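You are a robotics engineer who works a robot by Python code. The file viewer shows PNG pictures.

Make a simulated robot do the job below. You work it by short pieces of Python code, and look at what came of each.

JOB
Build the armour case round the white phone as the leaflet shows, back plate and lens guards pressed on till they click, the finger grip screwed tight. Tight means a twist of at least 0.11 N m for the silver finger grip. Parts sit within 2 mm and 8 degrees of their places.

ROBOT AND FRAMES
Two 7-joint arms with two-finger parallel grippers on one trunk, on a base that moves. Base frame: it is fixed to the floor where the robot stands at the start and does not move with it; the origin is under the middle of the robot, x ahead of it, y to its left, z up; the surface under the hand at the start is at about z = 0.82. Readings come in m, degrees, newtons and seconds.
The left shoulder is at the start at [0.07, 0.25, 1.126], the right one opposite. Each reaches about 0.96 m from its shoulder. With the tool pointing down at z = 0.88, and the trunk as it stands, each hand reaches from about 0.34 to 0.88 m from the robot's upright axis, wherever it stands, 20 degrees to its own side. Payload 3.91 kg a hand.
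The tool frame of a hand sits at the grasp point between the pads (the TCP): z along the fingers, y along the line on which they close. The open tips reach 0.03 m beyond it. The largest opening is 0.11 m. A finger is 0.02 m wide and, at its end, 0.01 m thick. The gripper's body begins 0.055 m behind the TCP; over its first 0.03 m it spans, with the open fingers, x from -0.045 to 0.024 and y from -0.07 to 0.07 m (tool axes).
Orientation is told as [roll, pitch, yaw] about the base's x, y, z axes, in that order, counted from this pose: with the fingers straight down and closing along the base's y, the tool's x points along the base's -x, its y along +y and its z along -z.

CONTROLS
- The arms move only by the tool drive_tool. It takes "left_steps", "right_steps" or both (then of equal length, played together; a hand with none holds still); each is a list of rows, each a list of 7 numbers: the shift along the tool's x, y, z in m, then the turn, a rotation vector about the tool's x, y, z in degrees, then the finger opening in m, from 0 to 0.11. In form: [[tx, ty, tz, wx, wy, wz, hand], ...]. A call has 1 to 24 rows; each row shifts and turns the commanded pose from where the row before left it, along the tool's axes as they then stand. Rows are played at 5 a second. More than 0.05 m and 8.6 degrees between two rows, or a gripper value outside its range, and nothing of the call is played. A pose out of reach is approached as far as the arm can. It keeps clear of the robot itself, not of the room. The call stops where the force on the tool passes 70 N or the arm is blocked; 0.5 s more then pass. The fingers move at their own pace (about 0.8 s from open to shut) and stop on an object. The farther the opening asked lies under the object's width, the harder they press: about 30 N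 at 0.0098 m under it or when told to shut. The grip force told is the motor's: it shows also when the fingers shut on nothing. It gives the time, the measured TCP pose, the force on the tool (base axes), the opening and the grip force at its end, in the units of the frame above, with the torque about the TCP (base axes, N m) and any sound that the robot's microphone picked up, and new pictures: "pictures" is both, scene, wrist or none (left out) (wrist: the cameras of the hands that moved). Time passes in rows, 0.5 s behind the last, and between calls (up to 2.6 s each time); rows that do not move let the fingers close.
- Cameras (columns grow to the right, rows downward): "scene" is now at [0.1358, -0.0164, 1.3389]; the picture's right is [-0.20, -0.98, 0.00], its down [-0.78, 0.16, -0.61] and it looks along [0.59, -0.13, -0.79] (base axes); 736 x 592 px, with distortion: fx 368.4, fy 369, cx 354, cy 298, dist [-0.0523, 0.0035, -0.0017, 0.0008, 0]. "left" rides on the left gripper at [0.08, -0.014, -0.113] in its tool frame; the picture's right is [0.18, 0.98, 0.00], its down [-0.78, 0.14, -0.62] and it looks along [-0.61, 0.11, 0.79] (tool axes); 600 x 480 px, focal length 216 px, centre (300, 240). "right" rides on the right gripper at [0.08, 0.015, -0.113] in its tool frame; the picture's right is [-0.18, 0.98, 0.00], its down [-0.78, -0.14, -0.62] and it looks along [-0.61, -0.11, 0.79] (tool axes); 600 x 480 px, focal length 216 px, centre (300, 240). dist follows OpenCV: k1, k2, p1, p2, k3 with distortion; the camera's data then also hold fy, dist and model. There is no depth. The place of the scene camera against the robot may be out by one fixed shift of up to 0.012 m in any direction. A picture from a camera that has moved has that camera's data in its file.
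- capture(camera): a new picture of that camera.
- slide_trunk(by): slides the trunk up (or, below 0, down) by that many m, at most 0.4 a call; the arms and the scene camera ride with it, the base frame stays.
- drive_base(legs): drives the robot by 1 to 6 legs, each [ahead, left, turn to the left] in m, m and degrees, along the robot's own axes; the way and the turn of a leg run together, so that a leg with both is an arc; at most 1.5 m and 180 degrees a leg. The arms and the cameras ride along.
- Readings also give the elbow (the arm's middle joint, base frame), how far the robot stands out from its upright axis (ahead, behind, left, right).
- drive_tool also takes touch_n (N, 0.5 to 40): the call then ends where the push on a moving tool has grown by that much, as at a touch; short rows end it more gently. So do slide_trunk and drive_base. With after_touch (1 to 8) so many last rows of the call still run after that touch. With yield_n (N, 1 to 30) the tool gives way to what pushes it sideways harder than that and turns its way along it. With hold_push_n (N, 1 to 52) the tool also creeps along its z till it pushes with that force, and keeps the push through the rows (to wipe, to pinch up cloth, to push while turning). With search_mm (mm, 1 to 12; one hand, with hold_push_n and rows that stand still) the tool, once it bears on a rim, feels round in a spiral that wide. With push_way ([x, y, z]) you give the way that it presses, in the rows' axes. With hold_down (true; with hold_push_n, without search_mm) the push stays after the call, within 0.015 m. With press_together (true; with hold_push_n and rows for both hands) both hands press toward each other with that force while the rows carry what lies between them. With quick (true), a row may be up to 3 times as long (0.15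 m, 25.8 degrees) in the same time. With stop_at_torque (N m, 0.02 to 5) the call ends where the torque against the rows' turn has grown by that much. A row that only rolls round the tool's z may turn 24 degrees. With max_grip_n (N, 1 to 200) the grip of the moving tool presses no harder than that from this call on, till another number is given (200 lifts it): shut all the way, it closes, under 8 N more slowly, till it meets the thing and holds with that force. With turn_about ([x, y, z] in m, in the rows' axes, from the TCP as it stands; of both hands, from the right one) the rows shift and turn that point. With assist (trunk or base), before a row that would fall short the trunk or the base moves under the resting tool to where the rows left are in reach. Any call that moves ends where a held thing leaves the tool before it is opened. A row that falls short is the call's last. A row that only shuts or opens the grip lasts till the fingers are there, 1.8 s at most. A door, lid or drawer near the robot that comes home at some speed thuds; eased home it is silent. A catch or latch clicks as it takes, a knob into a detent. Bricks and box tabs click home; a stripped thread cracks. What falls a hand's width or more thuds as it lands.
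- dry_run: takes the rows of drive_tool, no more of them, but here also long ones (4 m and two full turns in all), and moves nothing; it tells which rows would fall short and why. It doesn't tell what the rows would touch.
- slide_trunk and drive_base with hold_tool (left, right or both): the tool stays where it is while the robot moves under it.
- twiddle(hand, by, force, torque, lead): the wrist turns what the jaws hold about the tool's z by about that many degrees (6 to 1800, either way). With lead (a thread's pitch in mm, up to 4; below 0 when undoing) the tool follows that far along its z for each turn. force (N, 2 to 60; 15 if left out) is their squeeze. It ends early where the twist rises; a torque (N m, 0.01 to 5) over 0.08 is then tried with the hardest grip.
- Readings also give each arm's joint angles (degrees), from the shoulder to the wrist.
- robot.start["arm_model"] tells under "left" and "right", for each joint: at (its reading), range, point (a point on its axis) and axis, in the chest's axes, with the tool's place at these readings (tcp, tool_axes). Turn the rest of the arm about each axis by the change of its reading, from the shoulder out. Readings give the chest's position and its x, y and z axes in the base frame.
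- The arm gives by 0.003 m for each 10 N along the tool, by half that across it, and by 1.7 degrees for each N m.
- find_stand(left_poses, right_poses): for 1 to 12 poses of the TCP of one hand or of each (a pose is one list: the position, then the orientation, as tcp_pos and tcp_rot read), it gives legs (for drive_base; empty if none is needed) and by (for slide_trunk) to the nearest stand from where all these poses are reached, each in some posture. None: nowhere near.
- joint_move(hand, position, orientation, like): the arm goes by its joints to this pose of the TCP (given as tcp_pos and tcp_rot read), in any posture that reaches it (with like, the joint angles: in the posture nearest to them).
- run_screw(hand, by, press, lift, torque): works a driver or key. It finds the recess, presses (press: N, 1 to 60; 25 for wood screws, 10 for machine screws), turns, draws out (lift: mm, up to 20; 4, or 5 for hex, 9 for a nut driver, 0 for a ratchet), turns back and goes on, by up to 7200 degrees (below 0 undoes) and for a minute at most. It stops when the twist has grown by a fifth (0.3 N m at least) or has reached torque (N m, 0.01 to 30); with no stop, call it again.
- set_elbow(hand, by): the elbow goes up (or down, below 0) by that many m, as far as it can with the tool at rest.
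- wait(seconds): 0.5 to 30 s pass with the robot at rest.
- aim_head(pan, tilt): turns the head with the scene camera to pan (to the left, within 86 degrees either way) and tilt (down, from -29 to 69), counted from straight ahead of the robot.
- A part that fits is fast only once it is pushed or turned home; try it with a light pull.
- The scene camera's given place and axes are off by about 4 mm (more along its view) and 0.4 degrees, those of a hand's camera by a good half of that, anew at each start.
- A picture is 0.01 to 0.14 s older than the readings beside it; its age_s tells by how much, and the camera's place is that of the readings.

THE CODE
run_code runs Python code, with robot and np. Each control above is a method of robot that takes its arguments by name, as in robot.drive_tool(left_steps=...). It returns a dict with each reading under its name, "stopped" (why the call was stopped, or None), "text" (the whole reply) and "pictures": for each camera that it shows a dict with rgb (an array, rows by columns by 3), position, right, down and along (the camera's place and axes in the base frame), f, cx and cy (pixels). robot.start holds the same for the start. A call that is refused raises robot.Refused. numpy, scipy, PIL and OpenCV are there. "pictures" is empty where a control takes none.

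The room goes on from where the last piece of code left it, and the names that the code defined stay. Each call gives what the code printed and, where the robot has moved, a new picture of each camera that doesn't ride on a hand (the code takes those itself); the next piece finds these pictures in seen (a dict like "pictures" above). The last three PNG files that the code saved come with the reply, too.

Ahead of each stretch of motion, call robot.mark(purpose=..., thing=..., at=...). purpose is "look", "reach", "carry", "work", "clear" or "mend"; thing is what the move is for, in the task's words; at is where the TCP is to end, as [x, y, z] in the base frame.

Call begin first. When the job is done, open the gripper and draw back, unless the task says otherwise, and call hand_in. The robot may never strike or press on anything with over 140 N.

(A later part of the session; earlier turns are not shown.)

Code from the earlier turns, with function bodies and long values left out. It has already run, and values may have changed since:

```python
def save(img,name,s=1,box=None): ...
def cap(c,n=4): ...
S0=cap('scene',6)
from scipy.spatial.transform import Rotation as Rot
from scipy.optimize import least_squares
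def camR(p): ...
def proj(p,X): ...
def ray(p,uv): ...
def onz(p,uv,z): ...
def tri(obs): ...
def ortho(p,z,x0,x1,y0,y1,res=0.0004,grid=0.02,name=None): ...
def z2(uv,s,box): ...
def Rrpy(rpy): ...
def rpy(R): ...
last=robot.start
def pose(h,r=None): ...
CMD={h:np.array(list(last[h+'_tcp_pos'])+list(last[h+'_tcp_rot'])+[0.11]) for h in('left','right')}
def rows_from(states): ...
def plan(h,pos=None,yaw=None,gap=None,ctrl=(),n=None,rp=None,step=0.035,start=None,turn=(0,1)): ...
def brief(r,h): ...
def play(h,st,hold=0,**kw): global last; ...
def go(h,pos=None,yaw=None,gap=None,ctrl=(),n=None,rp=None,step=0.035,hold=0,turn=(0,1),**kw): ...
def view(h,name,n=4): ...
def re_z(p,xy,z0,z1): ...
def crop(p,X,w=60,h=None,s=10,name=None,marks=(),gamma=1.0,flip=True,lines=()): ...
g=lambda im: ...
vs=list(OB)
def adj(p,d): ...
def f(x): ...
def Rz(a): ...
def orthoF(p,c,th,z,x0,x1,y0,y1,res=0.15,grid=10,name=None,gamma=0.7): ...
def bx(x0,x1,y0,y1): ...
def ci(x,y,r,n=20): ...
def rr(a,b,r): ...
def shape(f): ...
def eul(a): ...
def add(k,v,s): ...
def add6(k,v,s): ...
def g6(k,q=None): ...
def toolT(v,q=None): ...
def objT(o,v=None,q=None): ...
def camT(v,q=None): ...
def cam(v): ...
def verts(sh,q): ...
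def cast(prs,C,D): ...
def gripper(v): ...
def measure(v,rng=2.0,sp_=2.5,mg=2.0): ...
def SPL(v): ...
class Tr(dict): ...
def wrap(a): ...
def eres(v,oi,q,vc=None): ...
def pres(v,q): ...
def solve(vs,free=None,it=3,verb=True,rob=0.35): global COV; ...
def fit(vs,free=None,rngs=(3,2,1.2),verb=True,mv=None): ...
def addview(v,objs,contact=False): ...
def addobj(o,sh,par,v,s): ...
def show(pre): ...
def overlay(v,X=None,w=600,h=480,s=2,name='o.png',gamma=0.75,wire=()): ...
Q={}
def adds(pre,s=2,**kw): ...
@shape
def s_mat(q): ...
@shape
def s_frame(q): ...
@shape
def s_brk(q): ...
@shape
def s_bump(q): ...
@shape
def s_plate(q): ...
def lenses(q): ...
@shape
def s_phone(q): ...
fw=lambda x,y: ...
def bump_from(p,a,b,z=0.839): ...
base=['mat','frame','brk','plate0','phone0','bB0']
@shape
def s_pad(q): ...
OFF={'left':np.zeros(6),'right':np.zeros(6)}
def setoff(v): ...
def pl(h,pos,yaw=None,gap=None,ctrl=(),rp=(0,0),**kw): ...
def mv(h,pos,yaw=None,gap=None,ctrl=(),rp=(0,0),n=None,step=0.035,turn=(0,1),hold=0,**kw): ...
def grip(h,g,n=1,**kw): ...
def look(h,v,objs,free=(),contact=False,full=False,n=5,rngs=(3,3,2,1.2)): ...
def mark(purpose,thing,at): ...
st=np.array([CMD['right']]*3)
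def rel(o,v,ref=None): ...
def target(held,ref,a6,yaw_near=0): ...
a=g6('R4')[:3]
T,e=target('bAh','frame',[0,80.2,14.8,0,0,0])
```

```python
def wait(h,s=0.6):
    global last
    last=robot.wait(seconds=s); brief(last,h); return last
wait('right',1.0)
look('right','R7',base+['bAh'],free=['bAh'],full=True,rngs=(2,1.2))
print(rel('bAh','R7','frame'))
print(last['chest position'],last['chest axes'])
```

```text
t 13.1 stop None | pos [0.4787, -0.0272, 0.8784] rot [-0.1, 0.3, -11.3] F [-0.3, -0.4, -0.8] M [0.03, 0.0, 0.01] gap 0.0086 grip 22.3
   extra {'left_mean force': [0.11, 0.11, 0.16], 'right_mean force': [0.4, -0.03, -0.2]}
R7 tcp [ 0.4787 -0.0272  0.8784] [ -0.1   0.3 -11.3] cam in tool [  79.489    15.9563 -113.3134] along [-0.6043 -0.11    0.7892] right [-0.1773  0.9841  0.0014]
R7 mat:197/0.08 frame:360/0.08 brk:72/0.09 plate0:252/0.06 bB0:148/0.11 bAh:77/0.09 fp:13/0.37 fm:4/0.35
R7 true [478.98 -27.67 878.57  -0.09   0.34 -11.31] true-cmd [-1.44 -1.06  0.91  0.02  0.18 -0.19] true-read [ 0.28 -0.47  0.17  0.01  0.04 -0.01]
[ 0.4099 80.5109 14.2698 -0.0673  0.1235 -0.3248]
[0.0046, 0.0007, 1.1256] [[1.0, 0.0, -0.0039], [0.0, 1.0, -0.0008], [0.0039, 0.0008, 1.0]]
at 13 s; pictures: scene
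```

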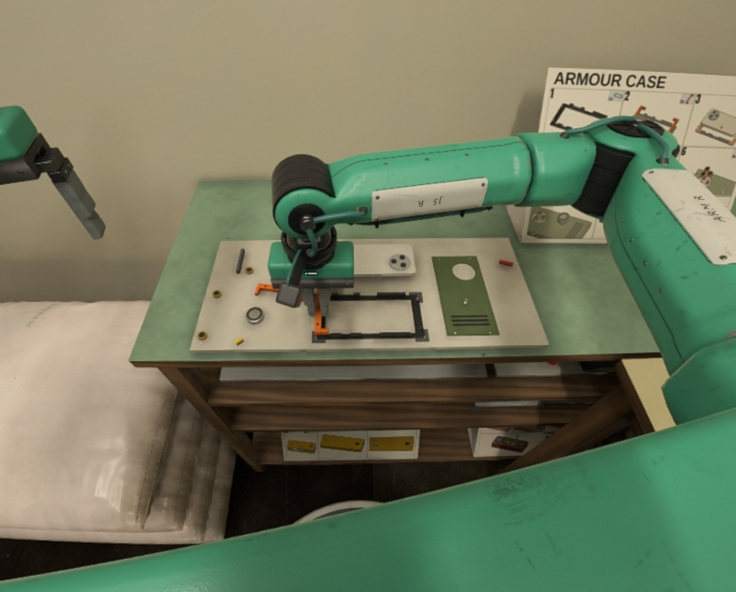

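```python
def lower(h,dxy=(0,0),dz=10,dyaw=0,drp=(0,0),n=6,first=0.5,**kw):
    a=CMD[h].copy(); st=[a.copy()]
    d=Rz(Q['frame.c'])[:2,:2]@np.array(dxy)*1e-3
    for z in np.linspace(first,dz,n):
        b=a.copy(); b[:2]+=d; b[2]-=z*1e-3; b[5]+=dyaw; b[3:5]+=drp; st.append(b)
    return play(h,np.array(st),**kw)
r=lower('right',(-0.3,-0.35),13.5,0.2,n=8,touch_n=5)
print(r['text'][:400])
look('right','R8',base+['bAh'],free=[],contact=True,rngs=(3,2,1.2))
print(rel('bAh','R8','frame'))
crop(cam('R8'),[290,190],140,140,8,'a.png',gamma=0.7);
```

```text
t 14.5 stop stopped in row 4 (right hand): the force on the tool changed by as much as was asked; the commanded pose now lies on the row's line, as far along as the tool got | pos [0.4798, -0.0268, 0.8781] rot [-0.4, 0.1, -10.8] F [0.0, 0.0, -0.2] M [0.03, -0.01, 0.01] gap 0.0086 grip 22.6
   extra {"right joints allow a turn about the tool's z of": [260.0, -90.0], 'stopped in row 4 (right hand)': "the force on the tool changed by as much as was asked; the commanded pose now lies on the row's line, as far along as the tool got"}
   cmd [  0.4801  -0.0269   0.8642  -0.1097   0.1595 -10.9135   0.    ] joints [83.4, 24.1, -91.5, 111.6, -97.1, 88.6, -81.5]
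time_s: 14.5
left_tcp_pos: [0.482, 0.2593, 1.0879]
left_tcp_rot: [-0.1, 0.2, 0.0]
left_ft_force: [0.0, -0.1, 0.7]
left_moment: [0.04, -0.02, -0.02]
left_finger_gap: 0.1102
left_grasp_force: 0.1
left_joint angles: [86.1, 52.5, -59.5, 117.3, 100.9, -115.3, 66.6]
left_elbow: [0.3266, 0.5557, 1.1201]
right_tcp_pos: [0.4798, -0.0268, 0.8781]
right_tcp_rot: [-0.4, 0.1, -10.8]
right_ft_force: [0.0, 0.0, 
R8 tcp [ 0.4798 -0.0268  0.8781] [ -0.4   0.1 -10.8] cam in tool [  81.3378   16.3123 -112.6748] along [-0.6052 -0.11    0.7885] right [-0.1796  0.9837 -0.0006]
R8 mat:255/0.07 frame:361/0.07 brk:73/0.08 plate0:252/0.07 bB0:140/0.11 bAh:93/0.14 fp:13/0.33 fm:4/0.36
R8 true [479.14 -27.1  877.3   -0.35   0.15 -10.87]
[ 0.5718 80.956  13.0041 -0.3263 -0.0665  0.1087]
at 14 s; pictures: scene, a.png
```

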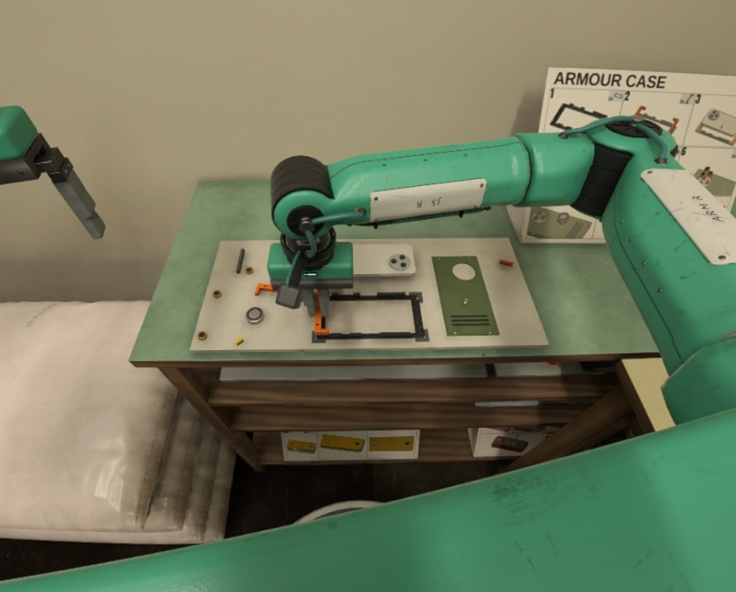

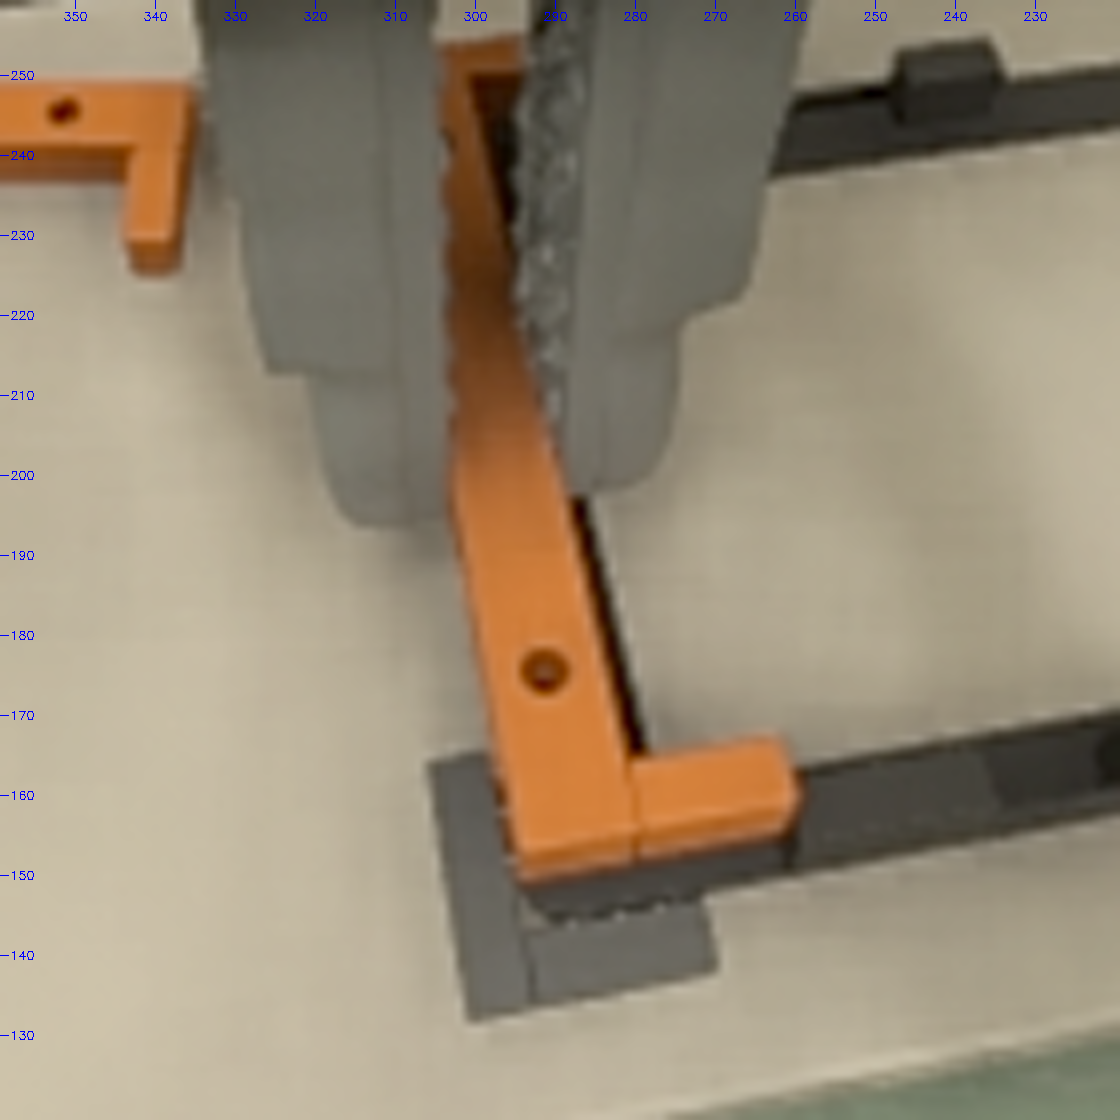

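```python
CMD['right']=np.array([0.4801,-0.0269,0.8763,-0.1097,0.1595,-10.9135,0.])
def play(h,st,hold=0,**kw):
    global last
    rows=rows_from(st)+[[0,0,0,0,0,0,float(st[-1][6])]]*hold
    for i in range(0,len(rows),24):
        r=robot.drive_tool(**{h+'_steps':rows[i:i+24]},**kw); last=r
        if r['stopped']: break
    CMD[h]=st[-1].copy(); me=np.array(r[h+'_tcp_pos'])-OFF[h][:3]*1e-3
    if r['stopped'] and len(st)>1:
        u=np.linspace(0,len(st)-1,50*len(st)); Sx=np.array([np.interp(u,np.arange(len(st)),st[:,k]) for k in range(7)]).T
        d=np.linalg.norm(Sx[:,:3]-me,axis=1)+1e-4*abs(wrap(Sx[:,5]-r[h+'_tcp_rot'][2]))-1e-7*u; CMD[h]=Sx[d.argmin()].copy()
    if 'hold_push_n' in kw:
        CMD[h][2]=me[2]
        if 'search_mm' in kw: CMD[h][:2]=me[:2]
    brief(r,h); print('   cmd',CMD[h],'joints',r[h+'_joint angles'])
    return r
def brief(r,h):
    print('t',r['time_s'],'stop',r['stopped'],'| pos',r[h+'_tcp_pos'],'rot',r[h+'_tcp_rot'],'F',r[h+'_ft_force'],'M',r[h+'_moment'],'gap',r[h+'_finger_gap'],'grip',r[h+'_grasp_force'])
    for l in r['text'].split('\n'):
        if l.split(':')[0] not in robot.start and l!=r['stopped']: print('   >',l)
a=CMD['right'].copy(); d=Rz(Q['frame.c'])[:2,:2]@[-0.55e-3,-0.75e-3]
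st=np.array([a]*3); st[1,:2]+=d*0.6; st[2,:2]+=d
r=play('right',st,hold=6,hold_push_n=3)
look('right','R9',base+['bAh'],free=[],contact=True,rngs=(3,2,1.2))
print(rel('bAh','R9','frame'))
crop(cam('R9'),[290,190],140,140,8,'a.png',gamma=0.7);
```

```text
t 16.6 stop None | pos [0.4771, -0.028, 0.8717] rot [-0.2, 0.3, -10.8] F [-0.4, 0.2, 0.1] M [-0.02, -0.02, -0.02] gap 0.0086 grip 21.8
   > left_mean force: [0.18, -0.04, -0.16]
   > right_mean force: [0.03, 0.02, -0.01]
   > right joints allow a turn about the tool's z of: [260.0, -90.0]
   cmd [  0.4794  -0.0275   0.8708  -0.1097   0.1595 -10.9135   0.    ] joints [82.8, 24.3, -91.8, 111.5, -97.7, 88.1, -81.7]
R9 tcp [ 0.4771 -0.028   0.8717] [ -0.2   0.3 -10.8] cam in tool [  79.0962   15.1729 -112.341 ] along [-0.6056 -0.1113  0.7879] right [-0.1799  0.9837  0.0007]
R9 mat:379/0.25 frame:378/0.17 brk:76/0.17 plate0:252/0.14 bB0:112/0.07 bAh:71/0.13 fp:12/0.33 fm:5/0.30
R9 true [478.36 -28.08 870.78  -0.18   0.27 -10.83]
[-0.0716 79.9357  6.4794 -0.1617  0.0533  0.1474]
at 17 s; pictures: scene, a.png
```

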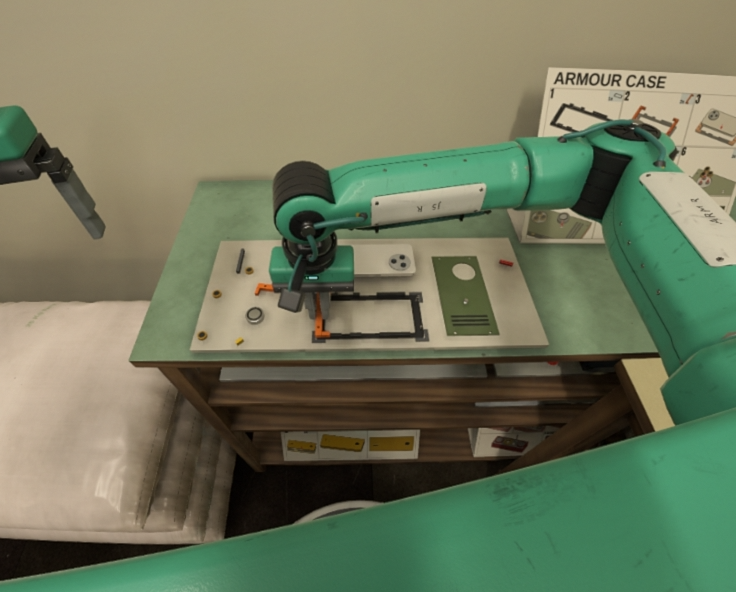

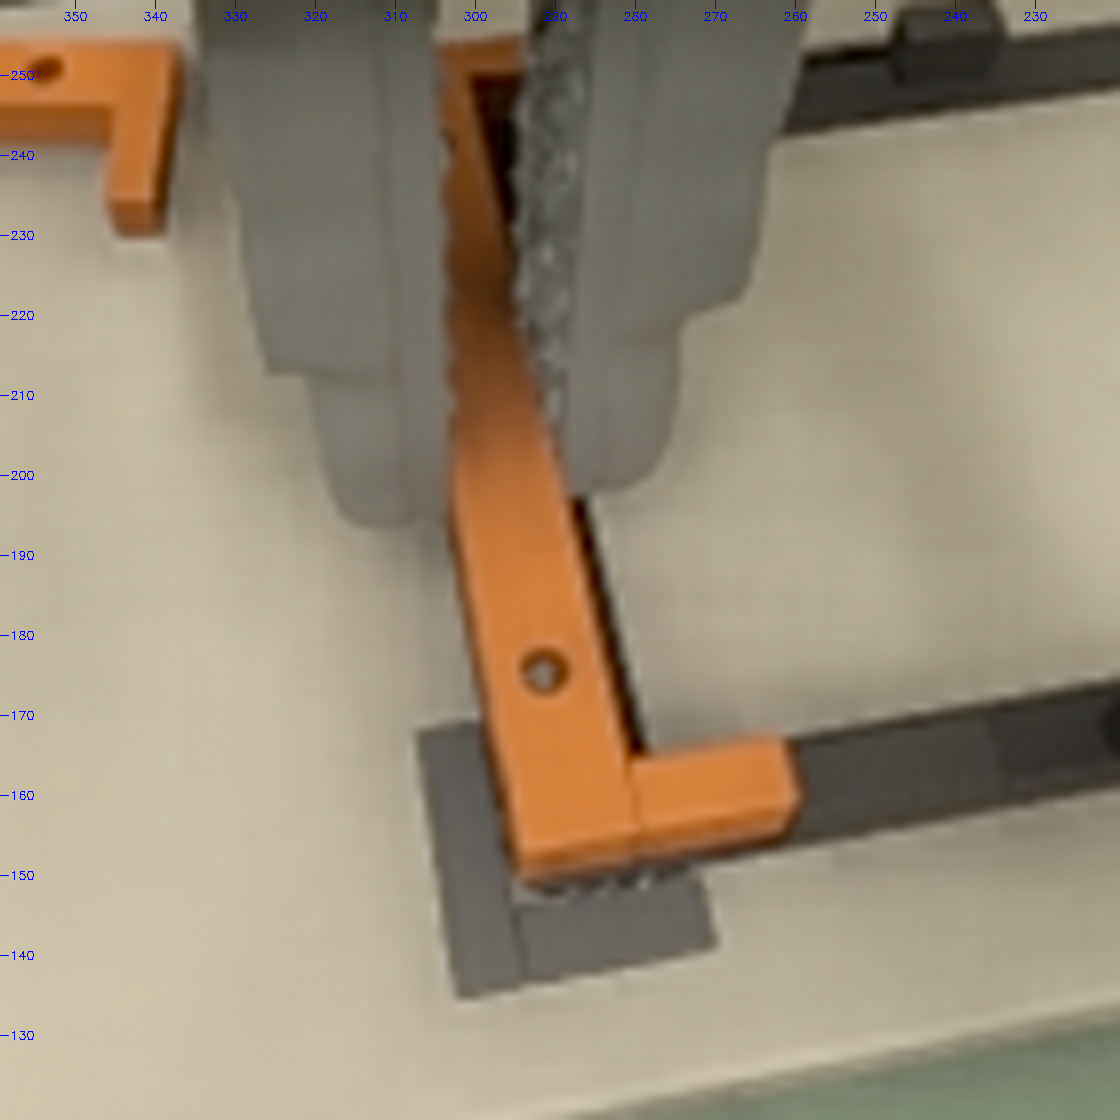

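```python
vs.remove('R9')
r=lower('right',dz=7,n=4,first=1.75,touch_n=5)
look('right','R10',base+['bAh'],free=[],contact=True,rngs=(3,2,1.2))
print(rel('bAh','R10','frame'))
crop(cam('R10'),[290,190],140,140,8,'a.png',gamma=0.7);
crop(cam('R10'),[480,150],160,160,7,'b.png',gamma=0.9);
```

```text
t 17.7 stop None | pos [0.4787, -0.0286, 0.8679] rot [0.0, 0.2, -10.8] F [-0.9, 0.3, 3.4] M [-0.09, -0.09, -0.02] gap 0.0086 grip 21.9
   > right joints allow a turn about the tool's z of: [260.0, -90.0]
   cmd [  0.4794  -0.0275   0.8638  -0.1097   0.1595 -10.9135   0.    ] joints [82.4, 24.4, -92.1, 111.4, -98.4, 87.6, -81.8]
R10 tcp [ 0.4787 -0.0286  0.8679] [  0.    0.2 -10.8] cam in tool [  80.6327   16.6591 -111.5192] along [-0.6052 -0.1083  0.7887] right [-0.1775  0.9841 -0.0011]
R10 mat:391/0.57 frame:387/0.20 brk:75/0.30 plate0:250/0.18 bB0:94/0.12 bAh:52/0.09 fp:13/0.35 fm:5/0.28
R10 true [478.59 -28.27 866.55   0.1    0.21 -10.82]
[ 0.2224 79.9553  2.2481  0.125  -0.0129  0.1566]
at 18 s; pictures: scene, a.png, b.png
```

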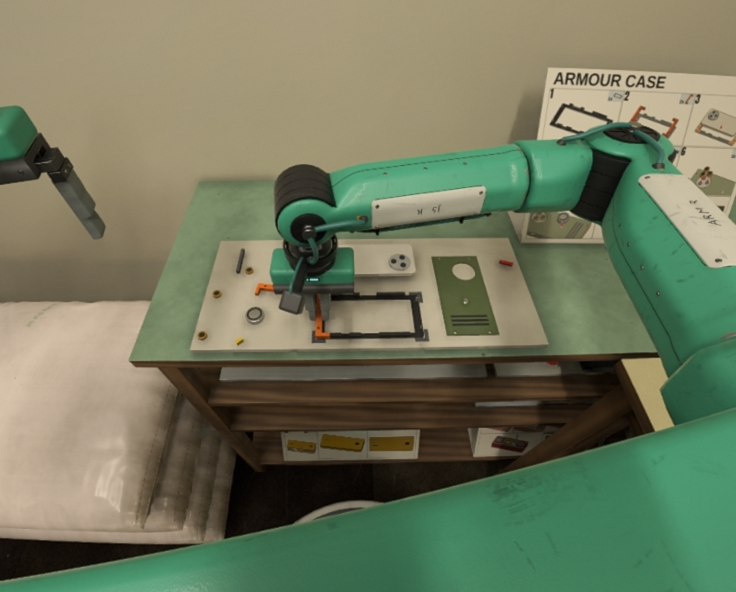

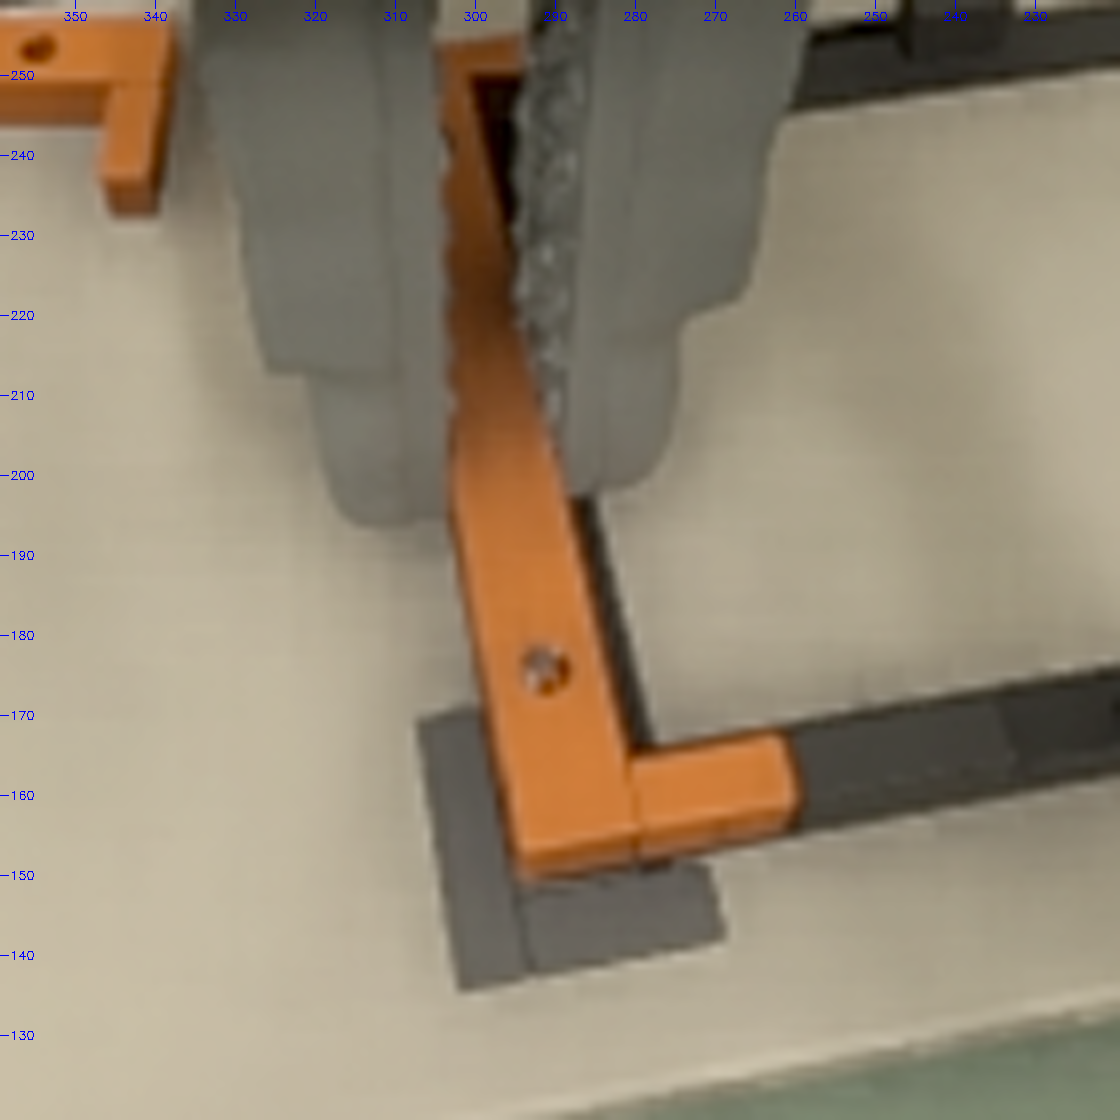

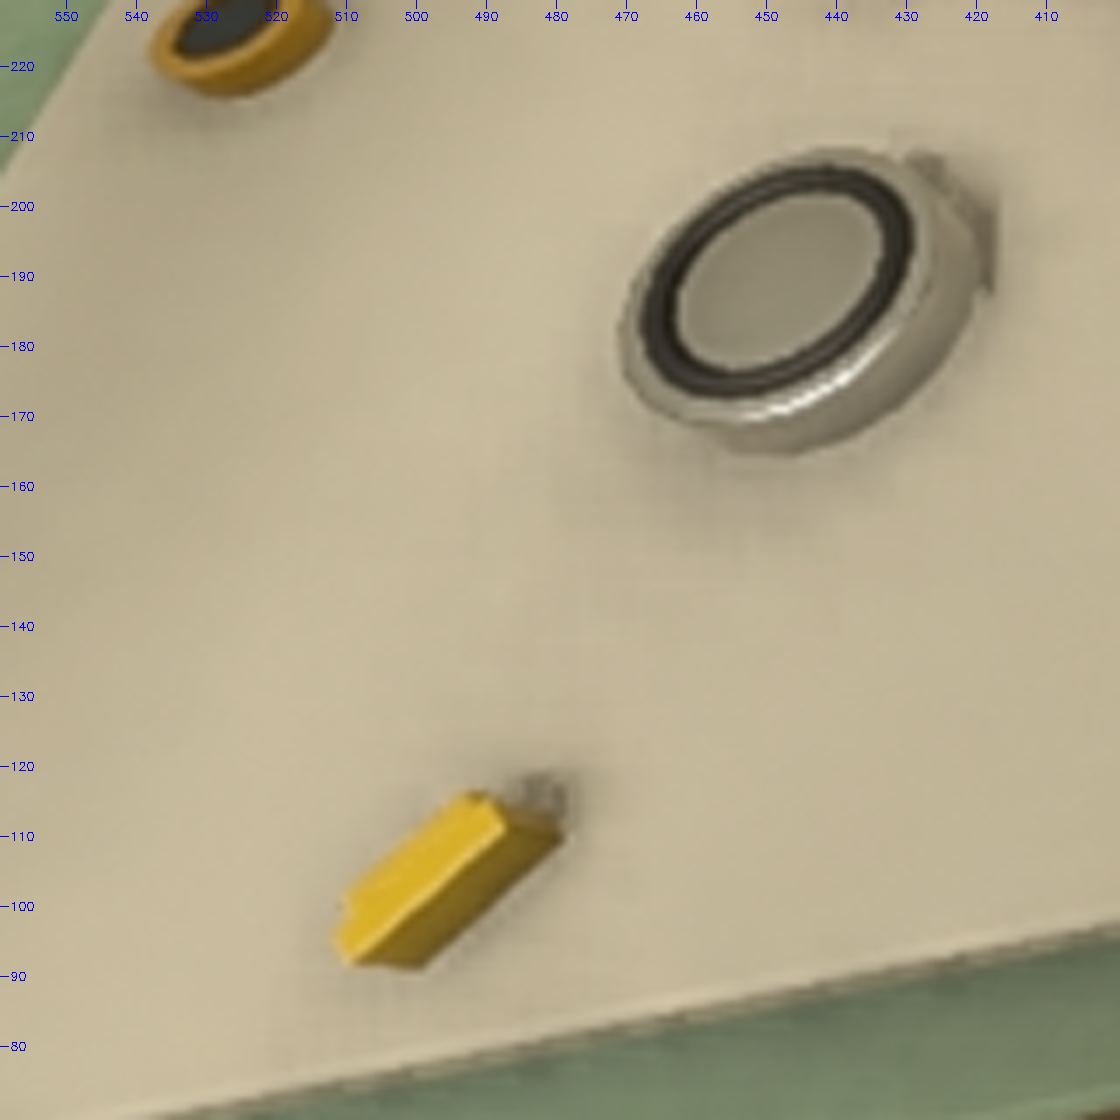

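```python
vs.append('R9'); fit(vs,rngs=(3,2,1.2)); show(['zm','m.','F.','B.','P.','H.','G.','he','frame','bB0','phone0','plate0'])
print(rel('bAh','R10','frame'))
bl=onz(cam('R0'),(200.7,226.9),0.826); br=onz(cam('R0'),(31.4,223.4),0.826); print(bl,br)
# scene camera registration
pts=[((35,840),(185,230),(-1,1)),((1357,800),(355,230),(-1,-1)),((252,78),(185,230),(1,1)),((1072,56),(355,230),(1,-1))]
Rm,tm=objT('mat'); Rf,tf=objT('frame')
Xs=[Rm@[a*Q['m.w'],b*Q['m.l'],0]+tm for _,_,(a,b) in pts]; us=[z2(u,7,o) for u,o,_ in pts]
for u,o,(a,b,z) in [((905,446),(185,230),(1,1,2)),((886,791),(185,230),(-1,1,0)),((463,437),(355,230),(1,-1,2)),((519,779),(355,230),(-1,-1,0))]:
    Xs.append(Rf@[a*Q['K.W'],b*Q['K.L'],z]+tf); us.append(z2(u,7,o))
sS=least_squares(lambda d:np.r_[(proj(adj(S0,d),np.array(Xs)*1e-3)-us).ravel()/.3,d/[8,8,8,.5,.5,.5]],np.zeros(6)); dS=sS.x; print(dS,abs(sS.fun).max())
SA=adj(S0,dS); d=ray(SA,(547,68)); n=(br-bl); tl=SA['position']+d*((bl-SA['position'])@n)/(d@n); print('leaflet top left',tl,onz(SA,(521,243),0.826))
print('red',onz(cam('R1'),(276.5,242.6),0.836),'yellow',onz(cam('R10'),(495,103),0.836))
def dry(h,*sts):
    st=np.vstack([sts[0]]+[s[1:] for s in sts[1:]])
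    k=np.unique(np.round(np.linspace(0,len(st)-1,min(25,len(st)))).astype(int))
    print(len(st)-1,robot.dry_run(**{h+'_steps':rows_from(st[k])})['text'])
s1=plan('left',[0.54,0.03,0.865],-21,rp=[0,0]); s2=plan('left',[0.447,-0.182,0.868],-101,start=s1[-1]); s3=plan('left',[0.573,-0.138,0.872],-101,start=s2[-1]); s4=plan('left',[0.463,-0.107,0.868],79,start=s3[-1])
dry('left',s1,s2,s3,s4)
```

```text
R2 mat:89/0.07 frame:290/0.07 brk:103/0.08 plate0:299/0.09 phone0:288/0.11 bA1:82/0.12 fp:1/0.01 fm:22/0.12
R1 mat:105/0.10 frame:419/0.07 brk:87/0.07 plate0:199/0.08 phone0:238/0.07 bB0:66/0.08 bA0:95/0.16 fp:18/0.37 fm:23/0.08
R0 mat:133/0.11 frame:138/0.09 brk:39/0.10 plate0:124/0.09 phone0:110/0.12 bB0:9/0.09 bA0:47/0.09 fp:22/0.06 fm:24/0.07
L0 mat:71/0.10 frame:217/0.07 brk:37/0.09 phone0:173/0.09 bB0:99/0.08 fp:26/0.04 fm:23/0.07
R3 mat:183/0.06 frame:194/0.11 brk:65/0.09 plate0:431/0.06 phone0:291/0.11 bA1:152/0.16 fp:12/0.29 fm:18/0.23
R4 mat:189/0.06 frame:192/0.11 brk:65/0.07 plate0:464/0.07 phone0:289/0.13 bA2:94/0.11 fp:13/0.37 fm:6/0.13
R5 mat:145/0.07 frame:323/0.07 brk:57/0.11 plate0:254/0.05 bB0:155/0.11 bAh:91/0.12 fp:13/0.36 fm:5/0.09
R6 mat:140/0.07 frame:341/0.07 brk:73/0.09 plate0:253/0.05 bB0:147/0.12 bAh:75/0.11 fp:13/0.33 fm:4/0.16
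R7 mat:139/0.08 frame:338/0.07 brk:73/0.11 plate0:257/0.05 bB0:148/0.10 bAh:71/0.09 fp:12/0.37 fm:4/0.17
R8 mat:137/0.08 frame:344/0.07 brk:73/0.10 plate0:255/0.06 bB0:140/0.10 bAh:72/0.10 fp:13/0.33 fm:4/0.16
R10 mat:124/0.16 frame:373/0.15 brk:76/0.23 plate0:252/0.11 bB0:94/0.15 bAh:45/0.06 fp:13/0.37 fm:5/0.10
R9 mat:129/0.09 frame:359/0.12 brk:76/0.15 plate0:253/0.09 bB0:111/0.09 bAh:73/0.11 fp:12/0.32 fm:5/0.08
heleft.x=-80.95(0.50) heleft.y=-16.00(0.50) heleft.z=112.96(0.67) heleft.a=-0.07(0.13) heleft.b=-0.01(0.15) heleft.c=0.09(0.13) heright.x=-79.50(0.28) heright.y=14.93(0.18) heright.z=113.15(0.36) heright.a=0.02(0.05) heright.b=0.09(0.06) heright.c=-0.21(0.06) zm=831.99(0.35) m.w=118.81(0.15) m.l=278.18(0.19) m.t=8.00(4.00) F.W=41.90(0.04) F.L=84.83(0.06) F.w=32.93(0.04) F.l=70.90(0.05) F.t=2.05(0.04) F.wi=36.25(0.07) F.h=10.26(0.06) F.px=27.96(0.04) F.py=80.23(0.04) F.pr=1.14(0.04) F.ph=12.82(0.10) F.f1=61.44(0.50) F.f2=50.39(0.56) F.f3=25.46(0.38) F.f4=14.06(0.14) F.f5=-14.14(0.15) F.f6=-61.69(0.10) F.n1=61.74(0.19) F.n2=44.38(0.26) F.n3=31.50(0.11) F.n4=14.04(0.26) F.n5=-13.96(0.13) F.n6=-61.76(0.13) B.W=41.71(0.05) B.o=4.76(0.06) B.i=4.76(0.05) B.leg=17.42(0.07) B.lw=5.18(0.05) B.h=7.76(0.06) B.r=2.06(0.04) P.W=41.94(0.04) P.L=84.87(0.10) P.t=2.10(0.04) P.hr=20.30(2.00) P.sx=-0.06(0.08) P.sy=-19.93(0.11) P.sr=2.91(0.05) P.sh=7.24(0.13) P.s1=-49.86(0.08) P.sd=7.99(0.02) P.sw=2.10(0.01) P.sl=30.15(0.05) P.st=0.20(0.01) P.r=1.90(0.50) H.W=35.49(0.07) H.L=74.68(0.11) H.r=8.39(0.29) H.t=7.03(0.07) H.cx=10.40(0.11) H.cy=47.57(0.13) H.cr=19.38(0.07) H.ct=2.57(0.10) H.ld=10.46(0.06) H.lr=4.85(0.05) H.lt=4.75(0.11) frame.x=463.36(0.27) frame.y=-106.71(0.20) frame.z=0.00(0.00) frame.a=0.00(0.00) frame.b=0.00(0.00) frame.c=-11.10(0.05) plate0.x=477.21(0.30) plate0.y=-274.74(0.23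) plate0.z=0.00(0.00) plate0.a=0.00(0.00) plate0.b=0.00(0.00) plate0.c=-101.10(0.05) phone0.x=573.31(0.34) phone0.y=-137.96(0.25) phone0.z=8.47(0.16) phone0.a=0.00(0.00) phone0.b=0.00(0.00) phone0.c=169.22(0.08) bB0.x=546.33(0.33) bB0.y=27.30(0.23) bB0.z=0.00(0.00) bB0.a=0.00(0.00) bB0.b=0.00(0.00) bB0.c=-111.10(0.07) G.a=9.71(0.22) G.d=0.58(0.10) G.z=30.10(0.32)
[ 0.0648 79.9433  2.2842  0.2226 -0.0601  0.1832]
[ 0.5762 -0.4368  0.826 ] [ 0.4895 -0.8489  0.826 ]
[  0.887    4.522  -13.2487  -0.0037   0.0156  -0.2512] 1.8623433191171066
leaflet top left [ 0.7217 -0.4674  1.0841] [ 0.5729 -0.4385  0.826 ]
red [ 0.5229 -0.3768  0.836 ] yellow [0.4562 0.1    0.836 ]
53 left hand would fall short: row 6, 7, 8, 9, 10, 11, 12, 13, 14, 15, 16, 17, 18, 19, 20, 21, 22, 23, 24 (row 6: the arm would meet the other arm; short by 0.024 m and 9.0 degrees; the last pose is in reach with the trunk moved by -0.25 m; with assist the robot looks for a place from which the rows are in reach)
at 18 s; pictures: scene
```

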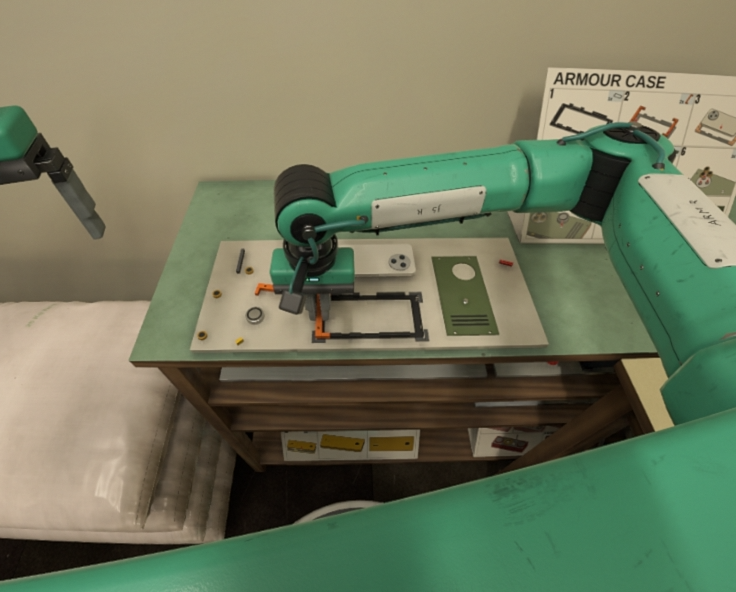

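```python
vs.remove('R9'); vs.remove('R10')
T=[515,-395,905]
mark('clear','orange bumper',T)
a=CMD['right'].copy(); s0=np.array([a]*3); s0[1:,6]=0.024; s0[1:,2]+=0.0012
p0=a[:3]*1e3+OFF['right'][:3]
s1=pl('right',T,-45,0.034,ctrl=[p0+[0,0,70],[490,-200,925]],start=s0[-1],turn=(0.2,1))
r=play('right',np.vstack([s0,s1[1:]]))
addobj('bA','bump','frame',[0,80.1,2.05,0,0,0],[.5,.5,.3,0,0,.5])
base=['mat','frame','brk','plate0','phone0','bB0','bA']
look('right','R11',base,full=True)
dry('left',plan('left',[0.54,0.03,0.865],-21,rp=[0,0]),s2,s3,s4)
crop(cam('R11'),[0.523,-0.377,0.836],70,60,14,'a.png',gamma=0.7);
overlay('R11');
```

```text
t 21.8 stop None | pos [0.5171, -0.3929, 0.9064] rot [0.0, -0.3, -44.9] F [0.1, -0.7, -0.1] M [0.03, -0.02, 0.0] gap 0.0323 grip 0.1
   > right joints allow a turn about the tool's z of: [260.0, -70.0]
   cmd [  0.5164  -0.3939   0.9041  -0.0223  -0.1834 -44.8083   0.034 ] joints [83.7, 70.5, -86.8, 111.7, -93.4, 88.1, -93.9]
R11 tcp [ 0.5171 -0.3929  0.9064] [  0.   -0.3 -44.9] cam in tool [  80.2076   15.6267 -112.4215] along [-0.6046 -0.1096  0.789 ] right [-0.1778  0.9841  0.0004]
R11 mat:239/0.05 plate0:152/0.05 phone0:21/0.12 fp:1/0.09 fm:22/0.22
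R11 true [ 516.77 -392.64  906.51    0.05   -0.19  -44.86] true-cmd [ 0.32  1.3   2.42  0.07 -0.01 -0.06] true-read [-0.33  0.26  0.11  0.05  0.11  0.04]
53 every row is in reach
at 22 s; pictures: scene, a.png, o.png
```

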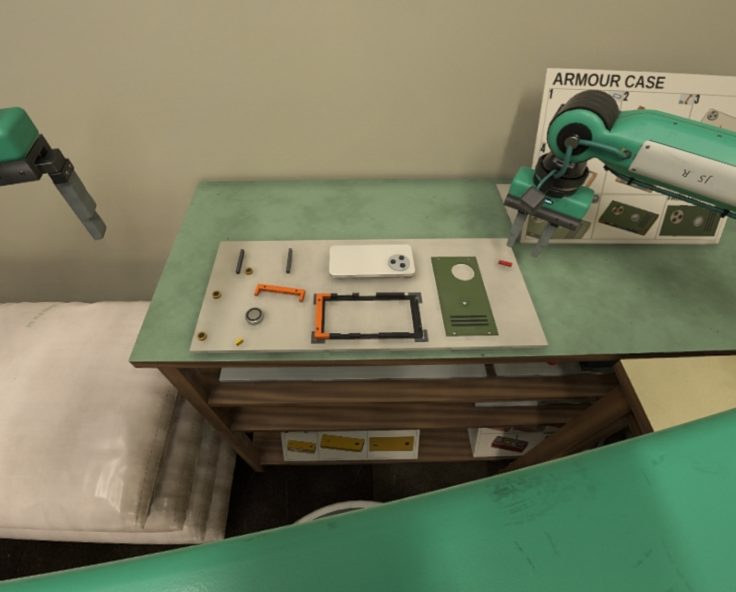

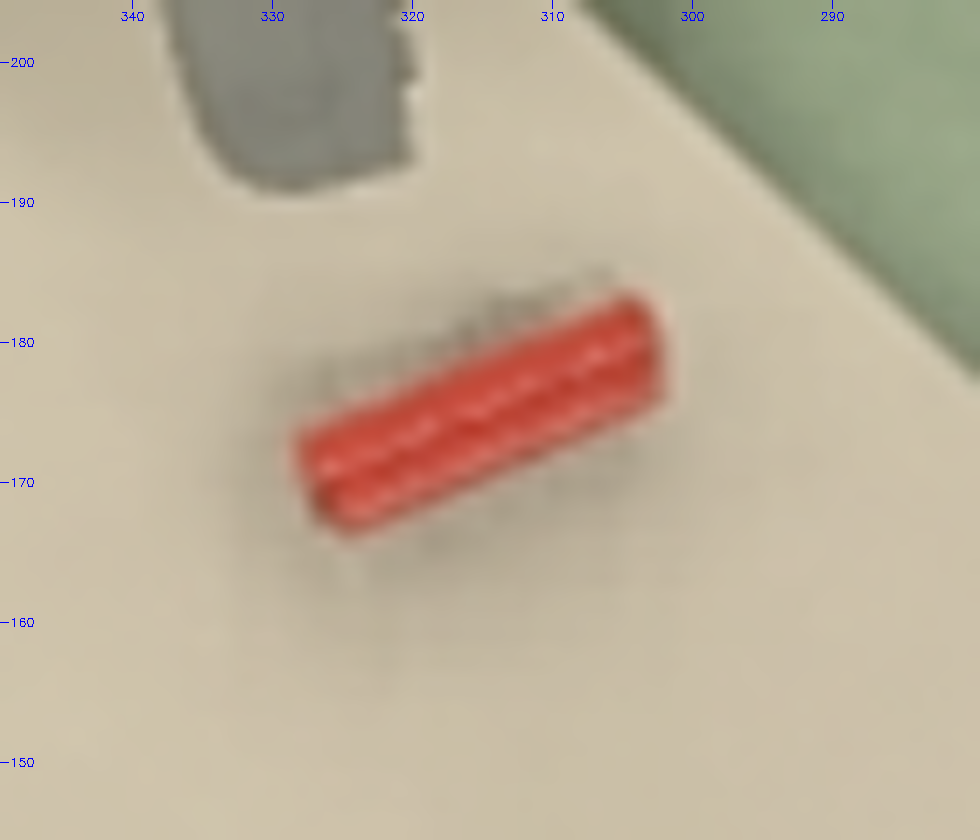

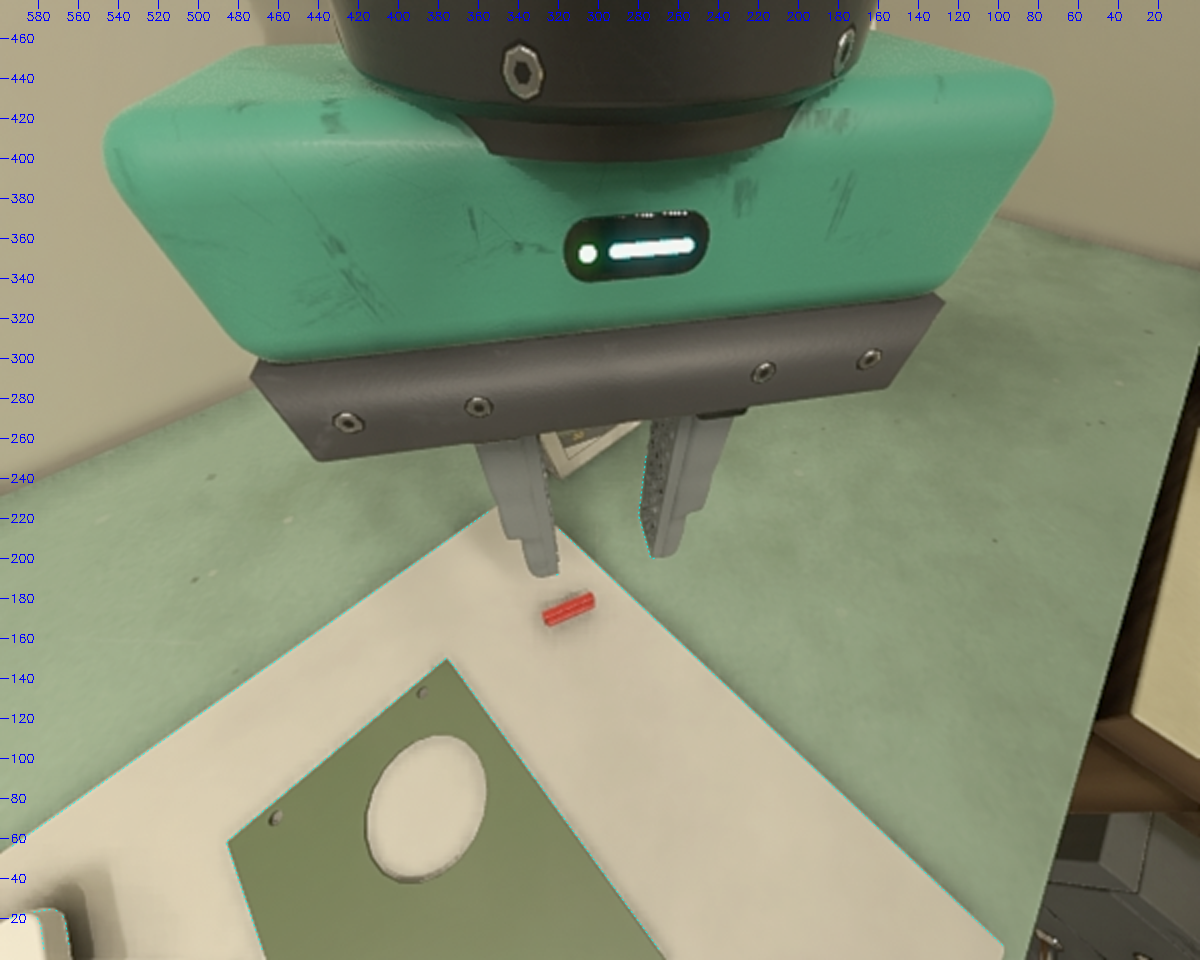

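```python
R,t=objT('bB0'); T=R@[0,-4.5,32.7]+t
mark('reach','second orange bumper',T)
mv('left',T+[0,0,17],-21.1,0.094,ctrl=[T+[0,0,110]],hold=1)
look('left','L1',base,full=True); show(['zm','bB0','heleft','bA.'])
print(rel('bB0','L1'))
overlay('L1',X=[300,140],w=500,h=280,s=3,name='a.png');
```

```text
t 24.9 stop None | pos [0.5424, 0.0299, 0.883] rot [0.2, 0.0, -21.0] F [-0.3, -0.1, 0.3] M [0.01, -0.02, -0.03] gap 0.094 grip 0.2
   > left joints allow a turn about the tool's z of: [220.0, -120.0]
   cmd [  0.5425   0.029    0.8814   0.       0.     -21.1      0.094 ] joints [82.1, 23.2, -87.7, 101.4, 82.5, -90.7, 56.9]
L1 tcp [0.5424 0.0299 0.883 ] [  0.2   0.  -21. ] cam in tool [  80.9088  -13.7408 -112.6487] along [-0.6053  0.1099  0.7884] right [ 0.1771  0.9842 -0.0012]
L1 mat:374/0.24 frame:238/0.13 brk:64/0.22 plate0:58/0.11 phone0:264/0.27 bB0:177/0.14 bA:96/0.09 fp:24/0.08 fm:23/0.23
L1 true [542.48  30.05 882.72   0.22   0.06 -21.1 ] true-cmd [-0.03  1.03  1.36  0.22  0.06  0.  ] true-read [ 0.08  0.15 -0.28  0.02  0.06 -0.1 ]
heleft.x=-81.16(0.38) heleft.y=-16.25(0.35) heleft.z=112.85(0.51) heleft.a=-0.05(0.09) heleft.b=0.00(0.11) heleft.c=0.01(0.10) zm=831.66(0.36) bB0.x=546.66(0.31) bB0.y=27.46(0.22) bB0.z=0.00(0.00) bB0.a=0.00(0.00) bB0.b=0.00(0.00) bB0.c=-111.11(0.07) bA.x=0.07(0.07) bA.y=80.10(0.13) bA.z=2.12(0.21) bA.a=0.00(0.00) bA.b=0.00(0.00) bA.c=0.04(0.10)
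[  4.886   -1.1115 -51.0507   0.0556  -0.221  -90.0163]
at 25 s; pictures: scene, a.png
```

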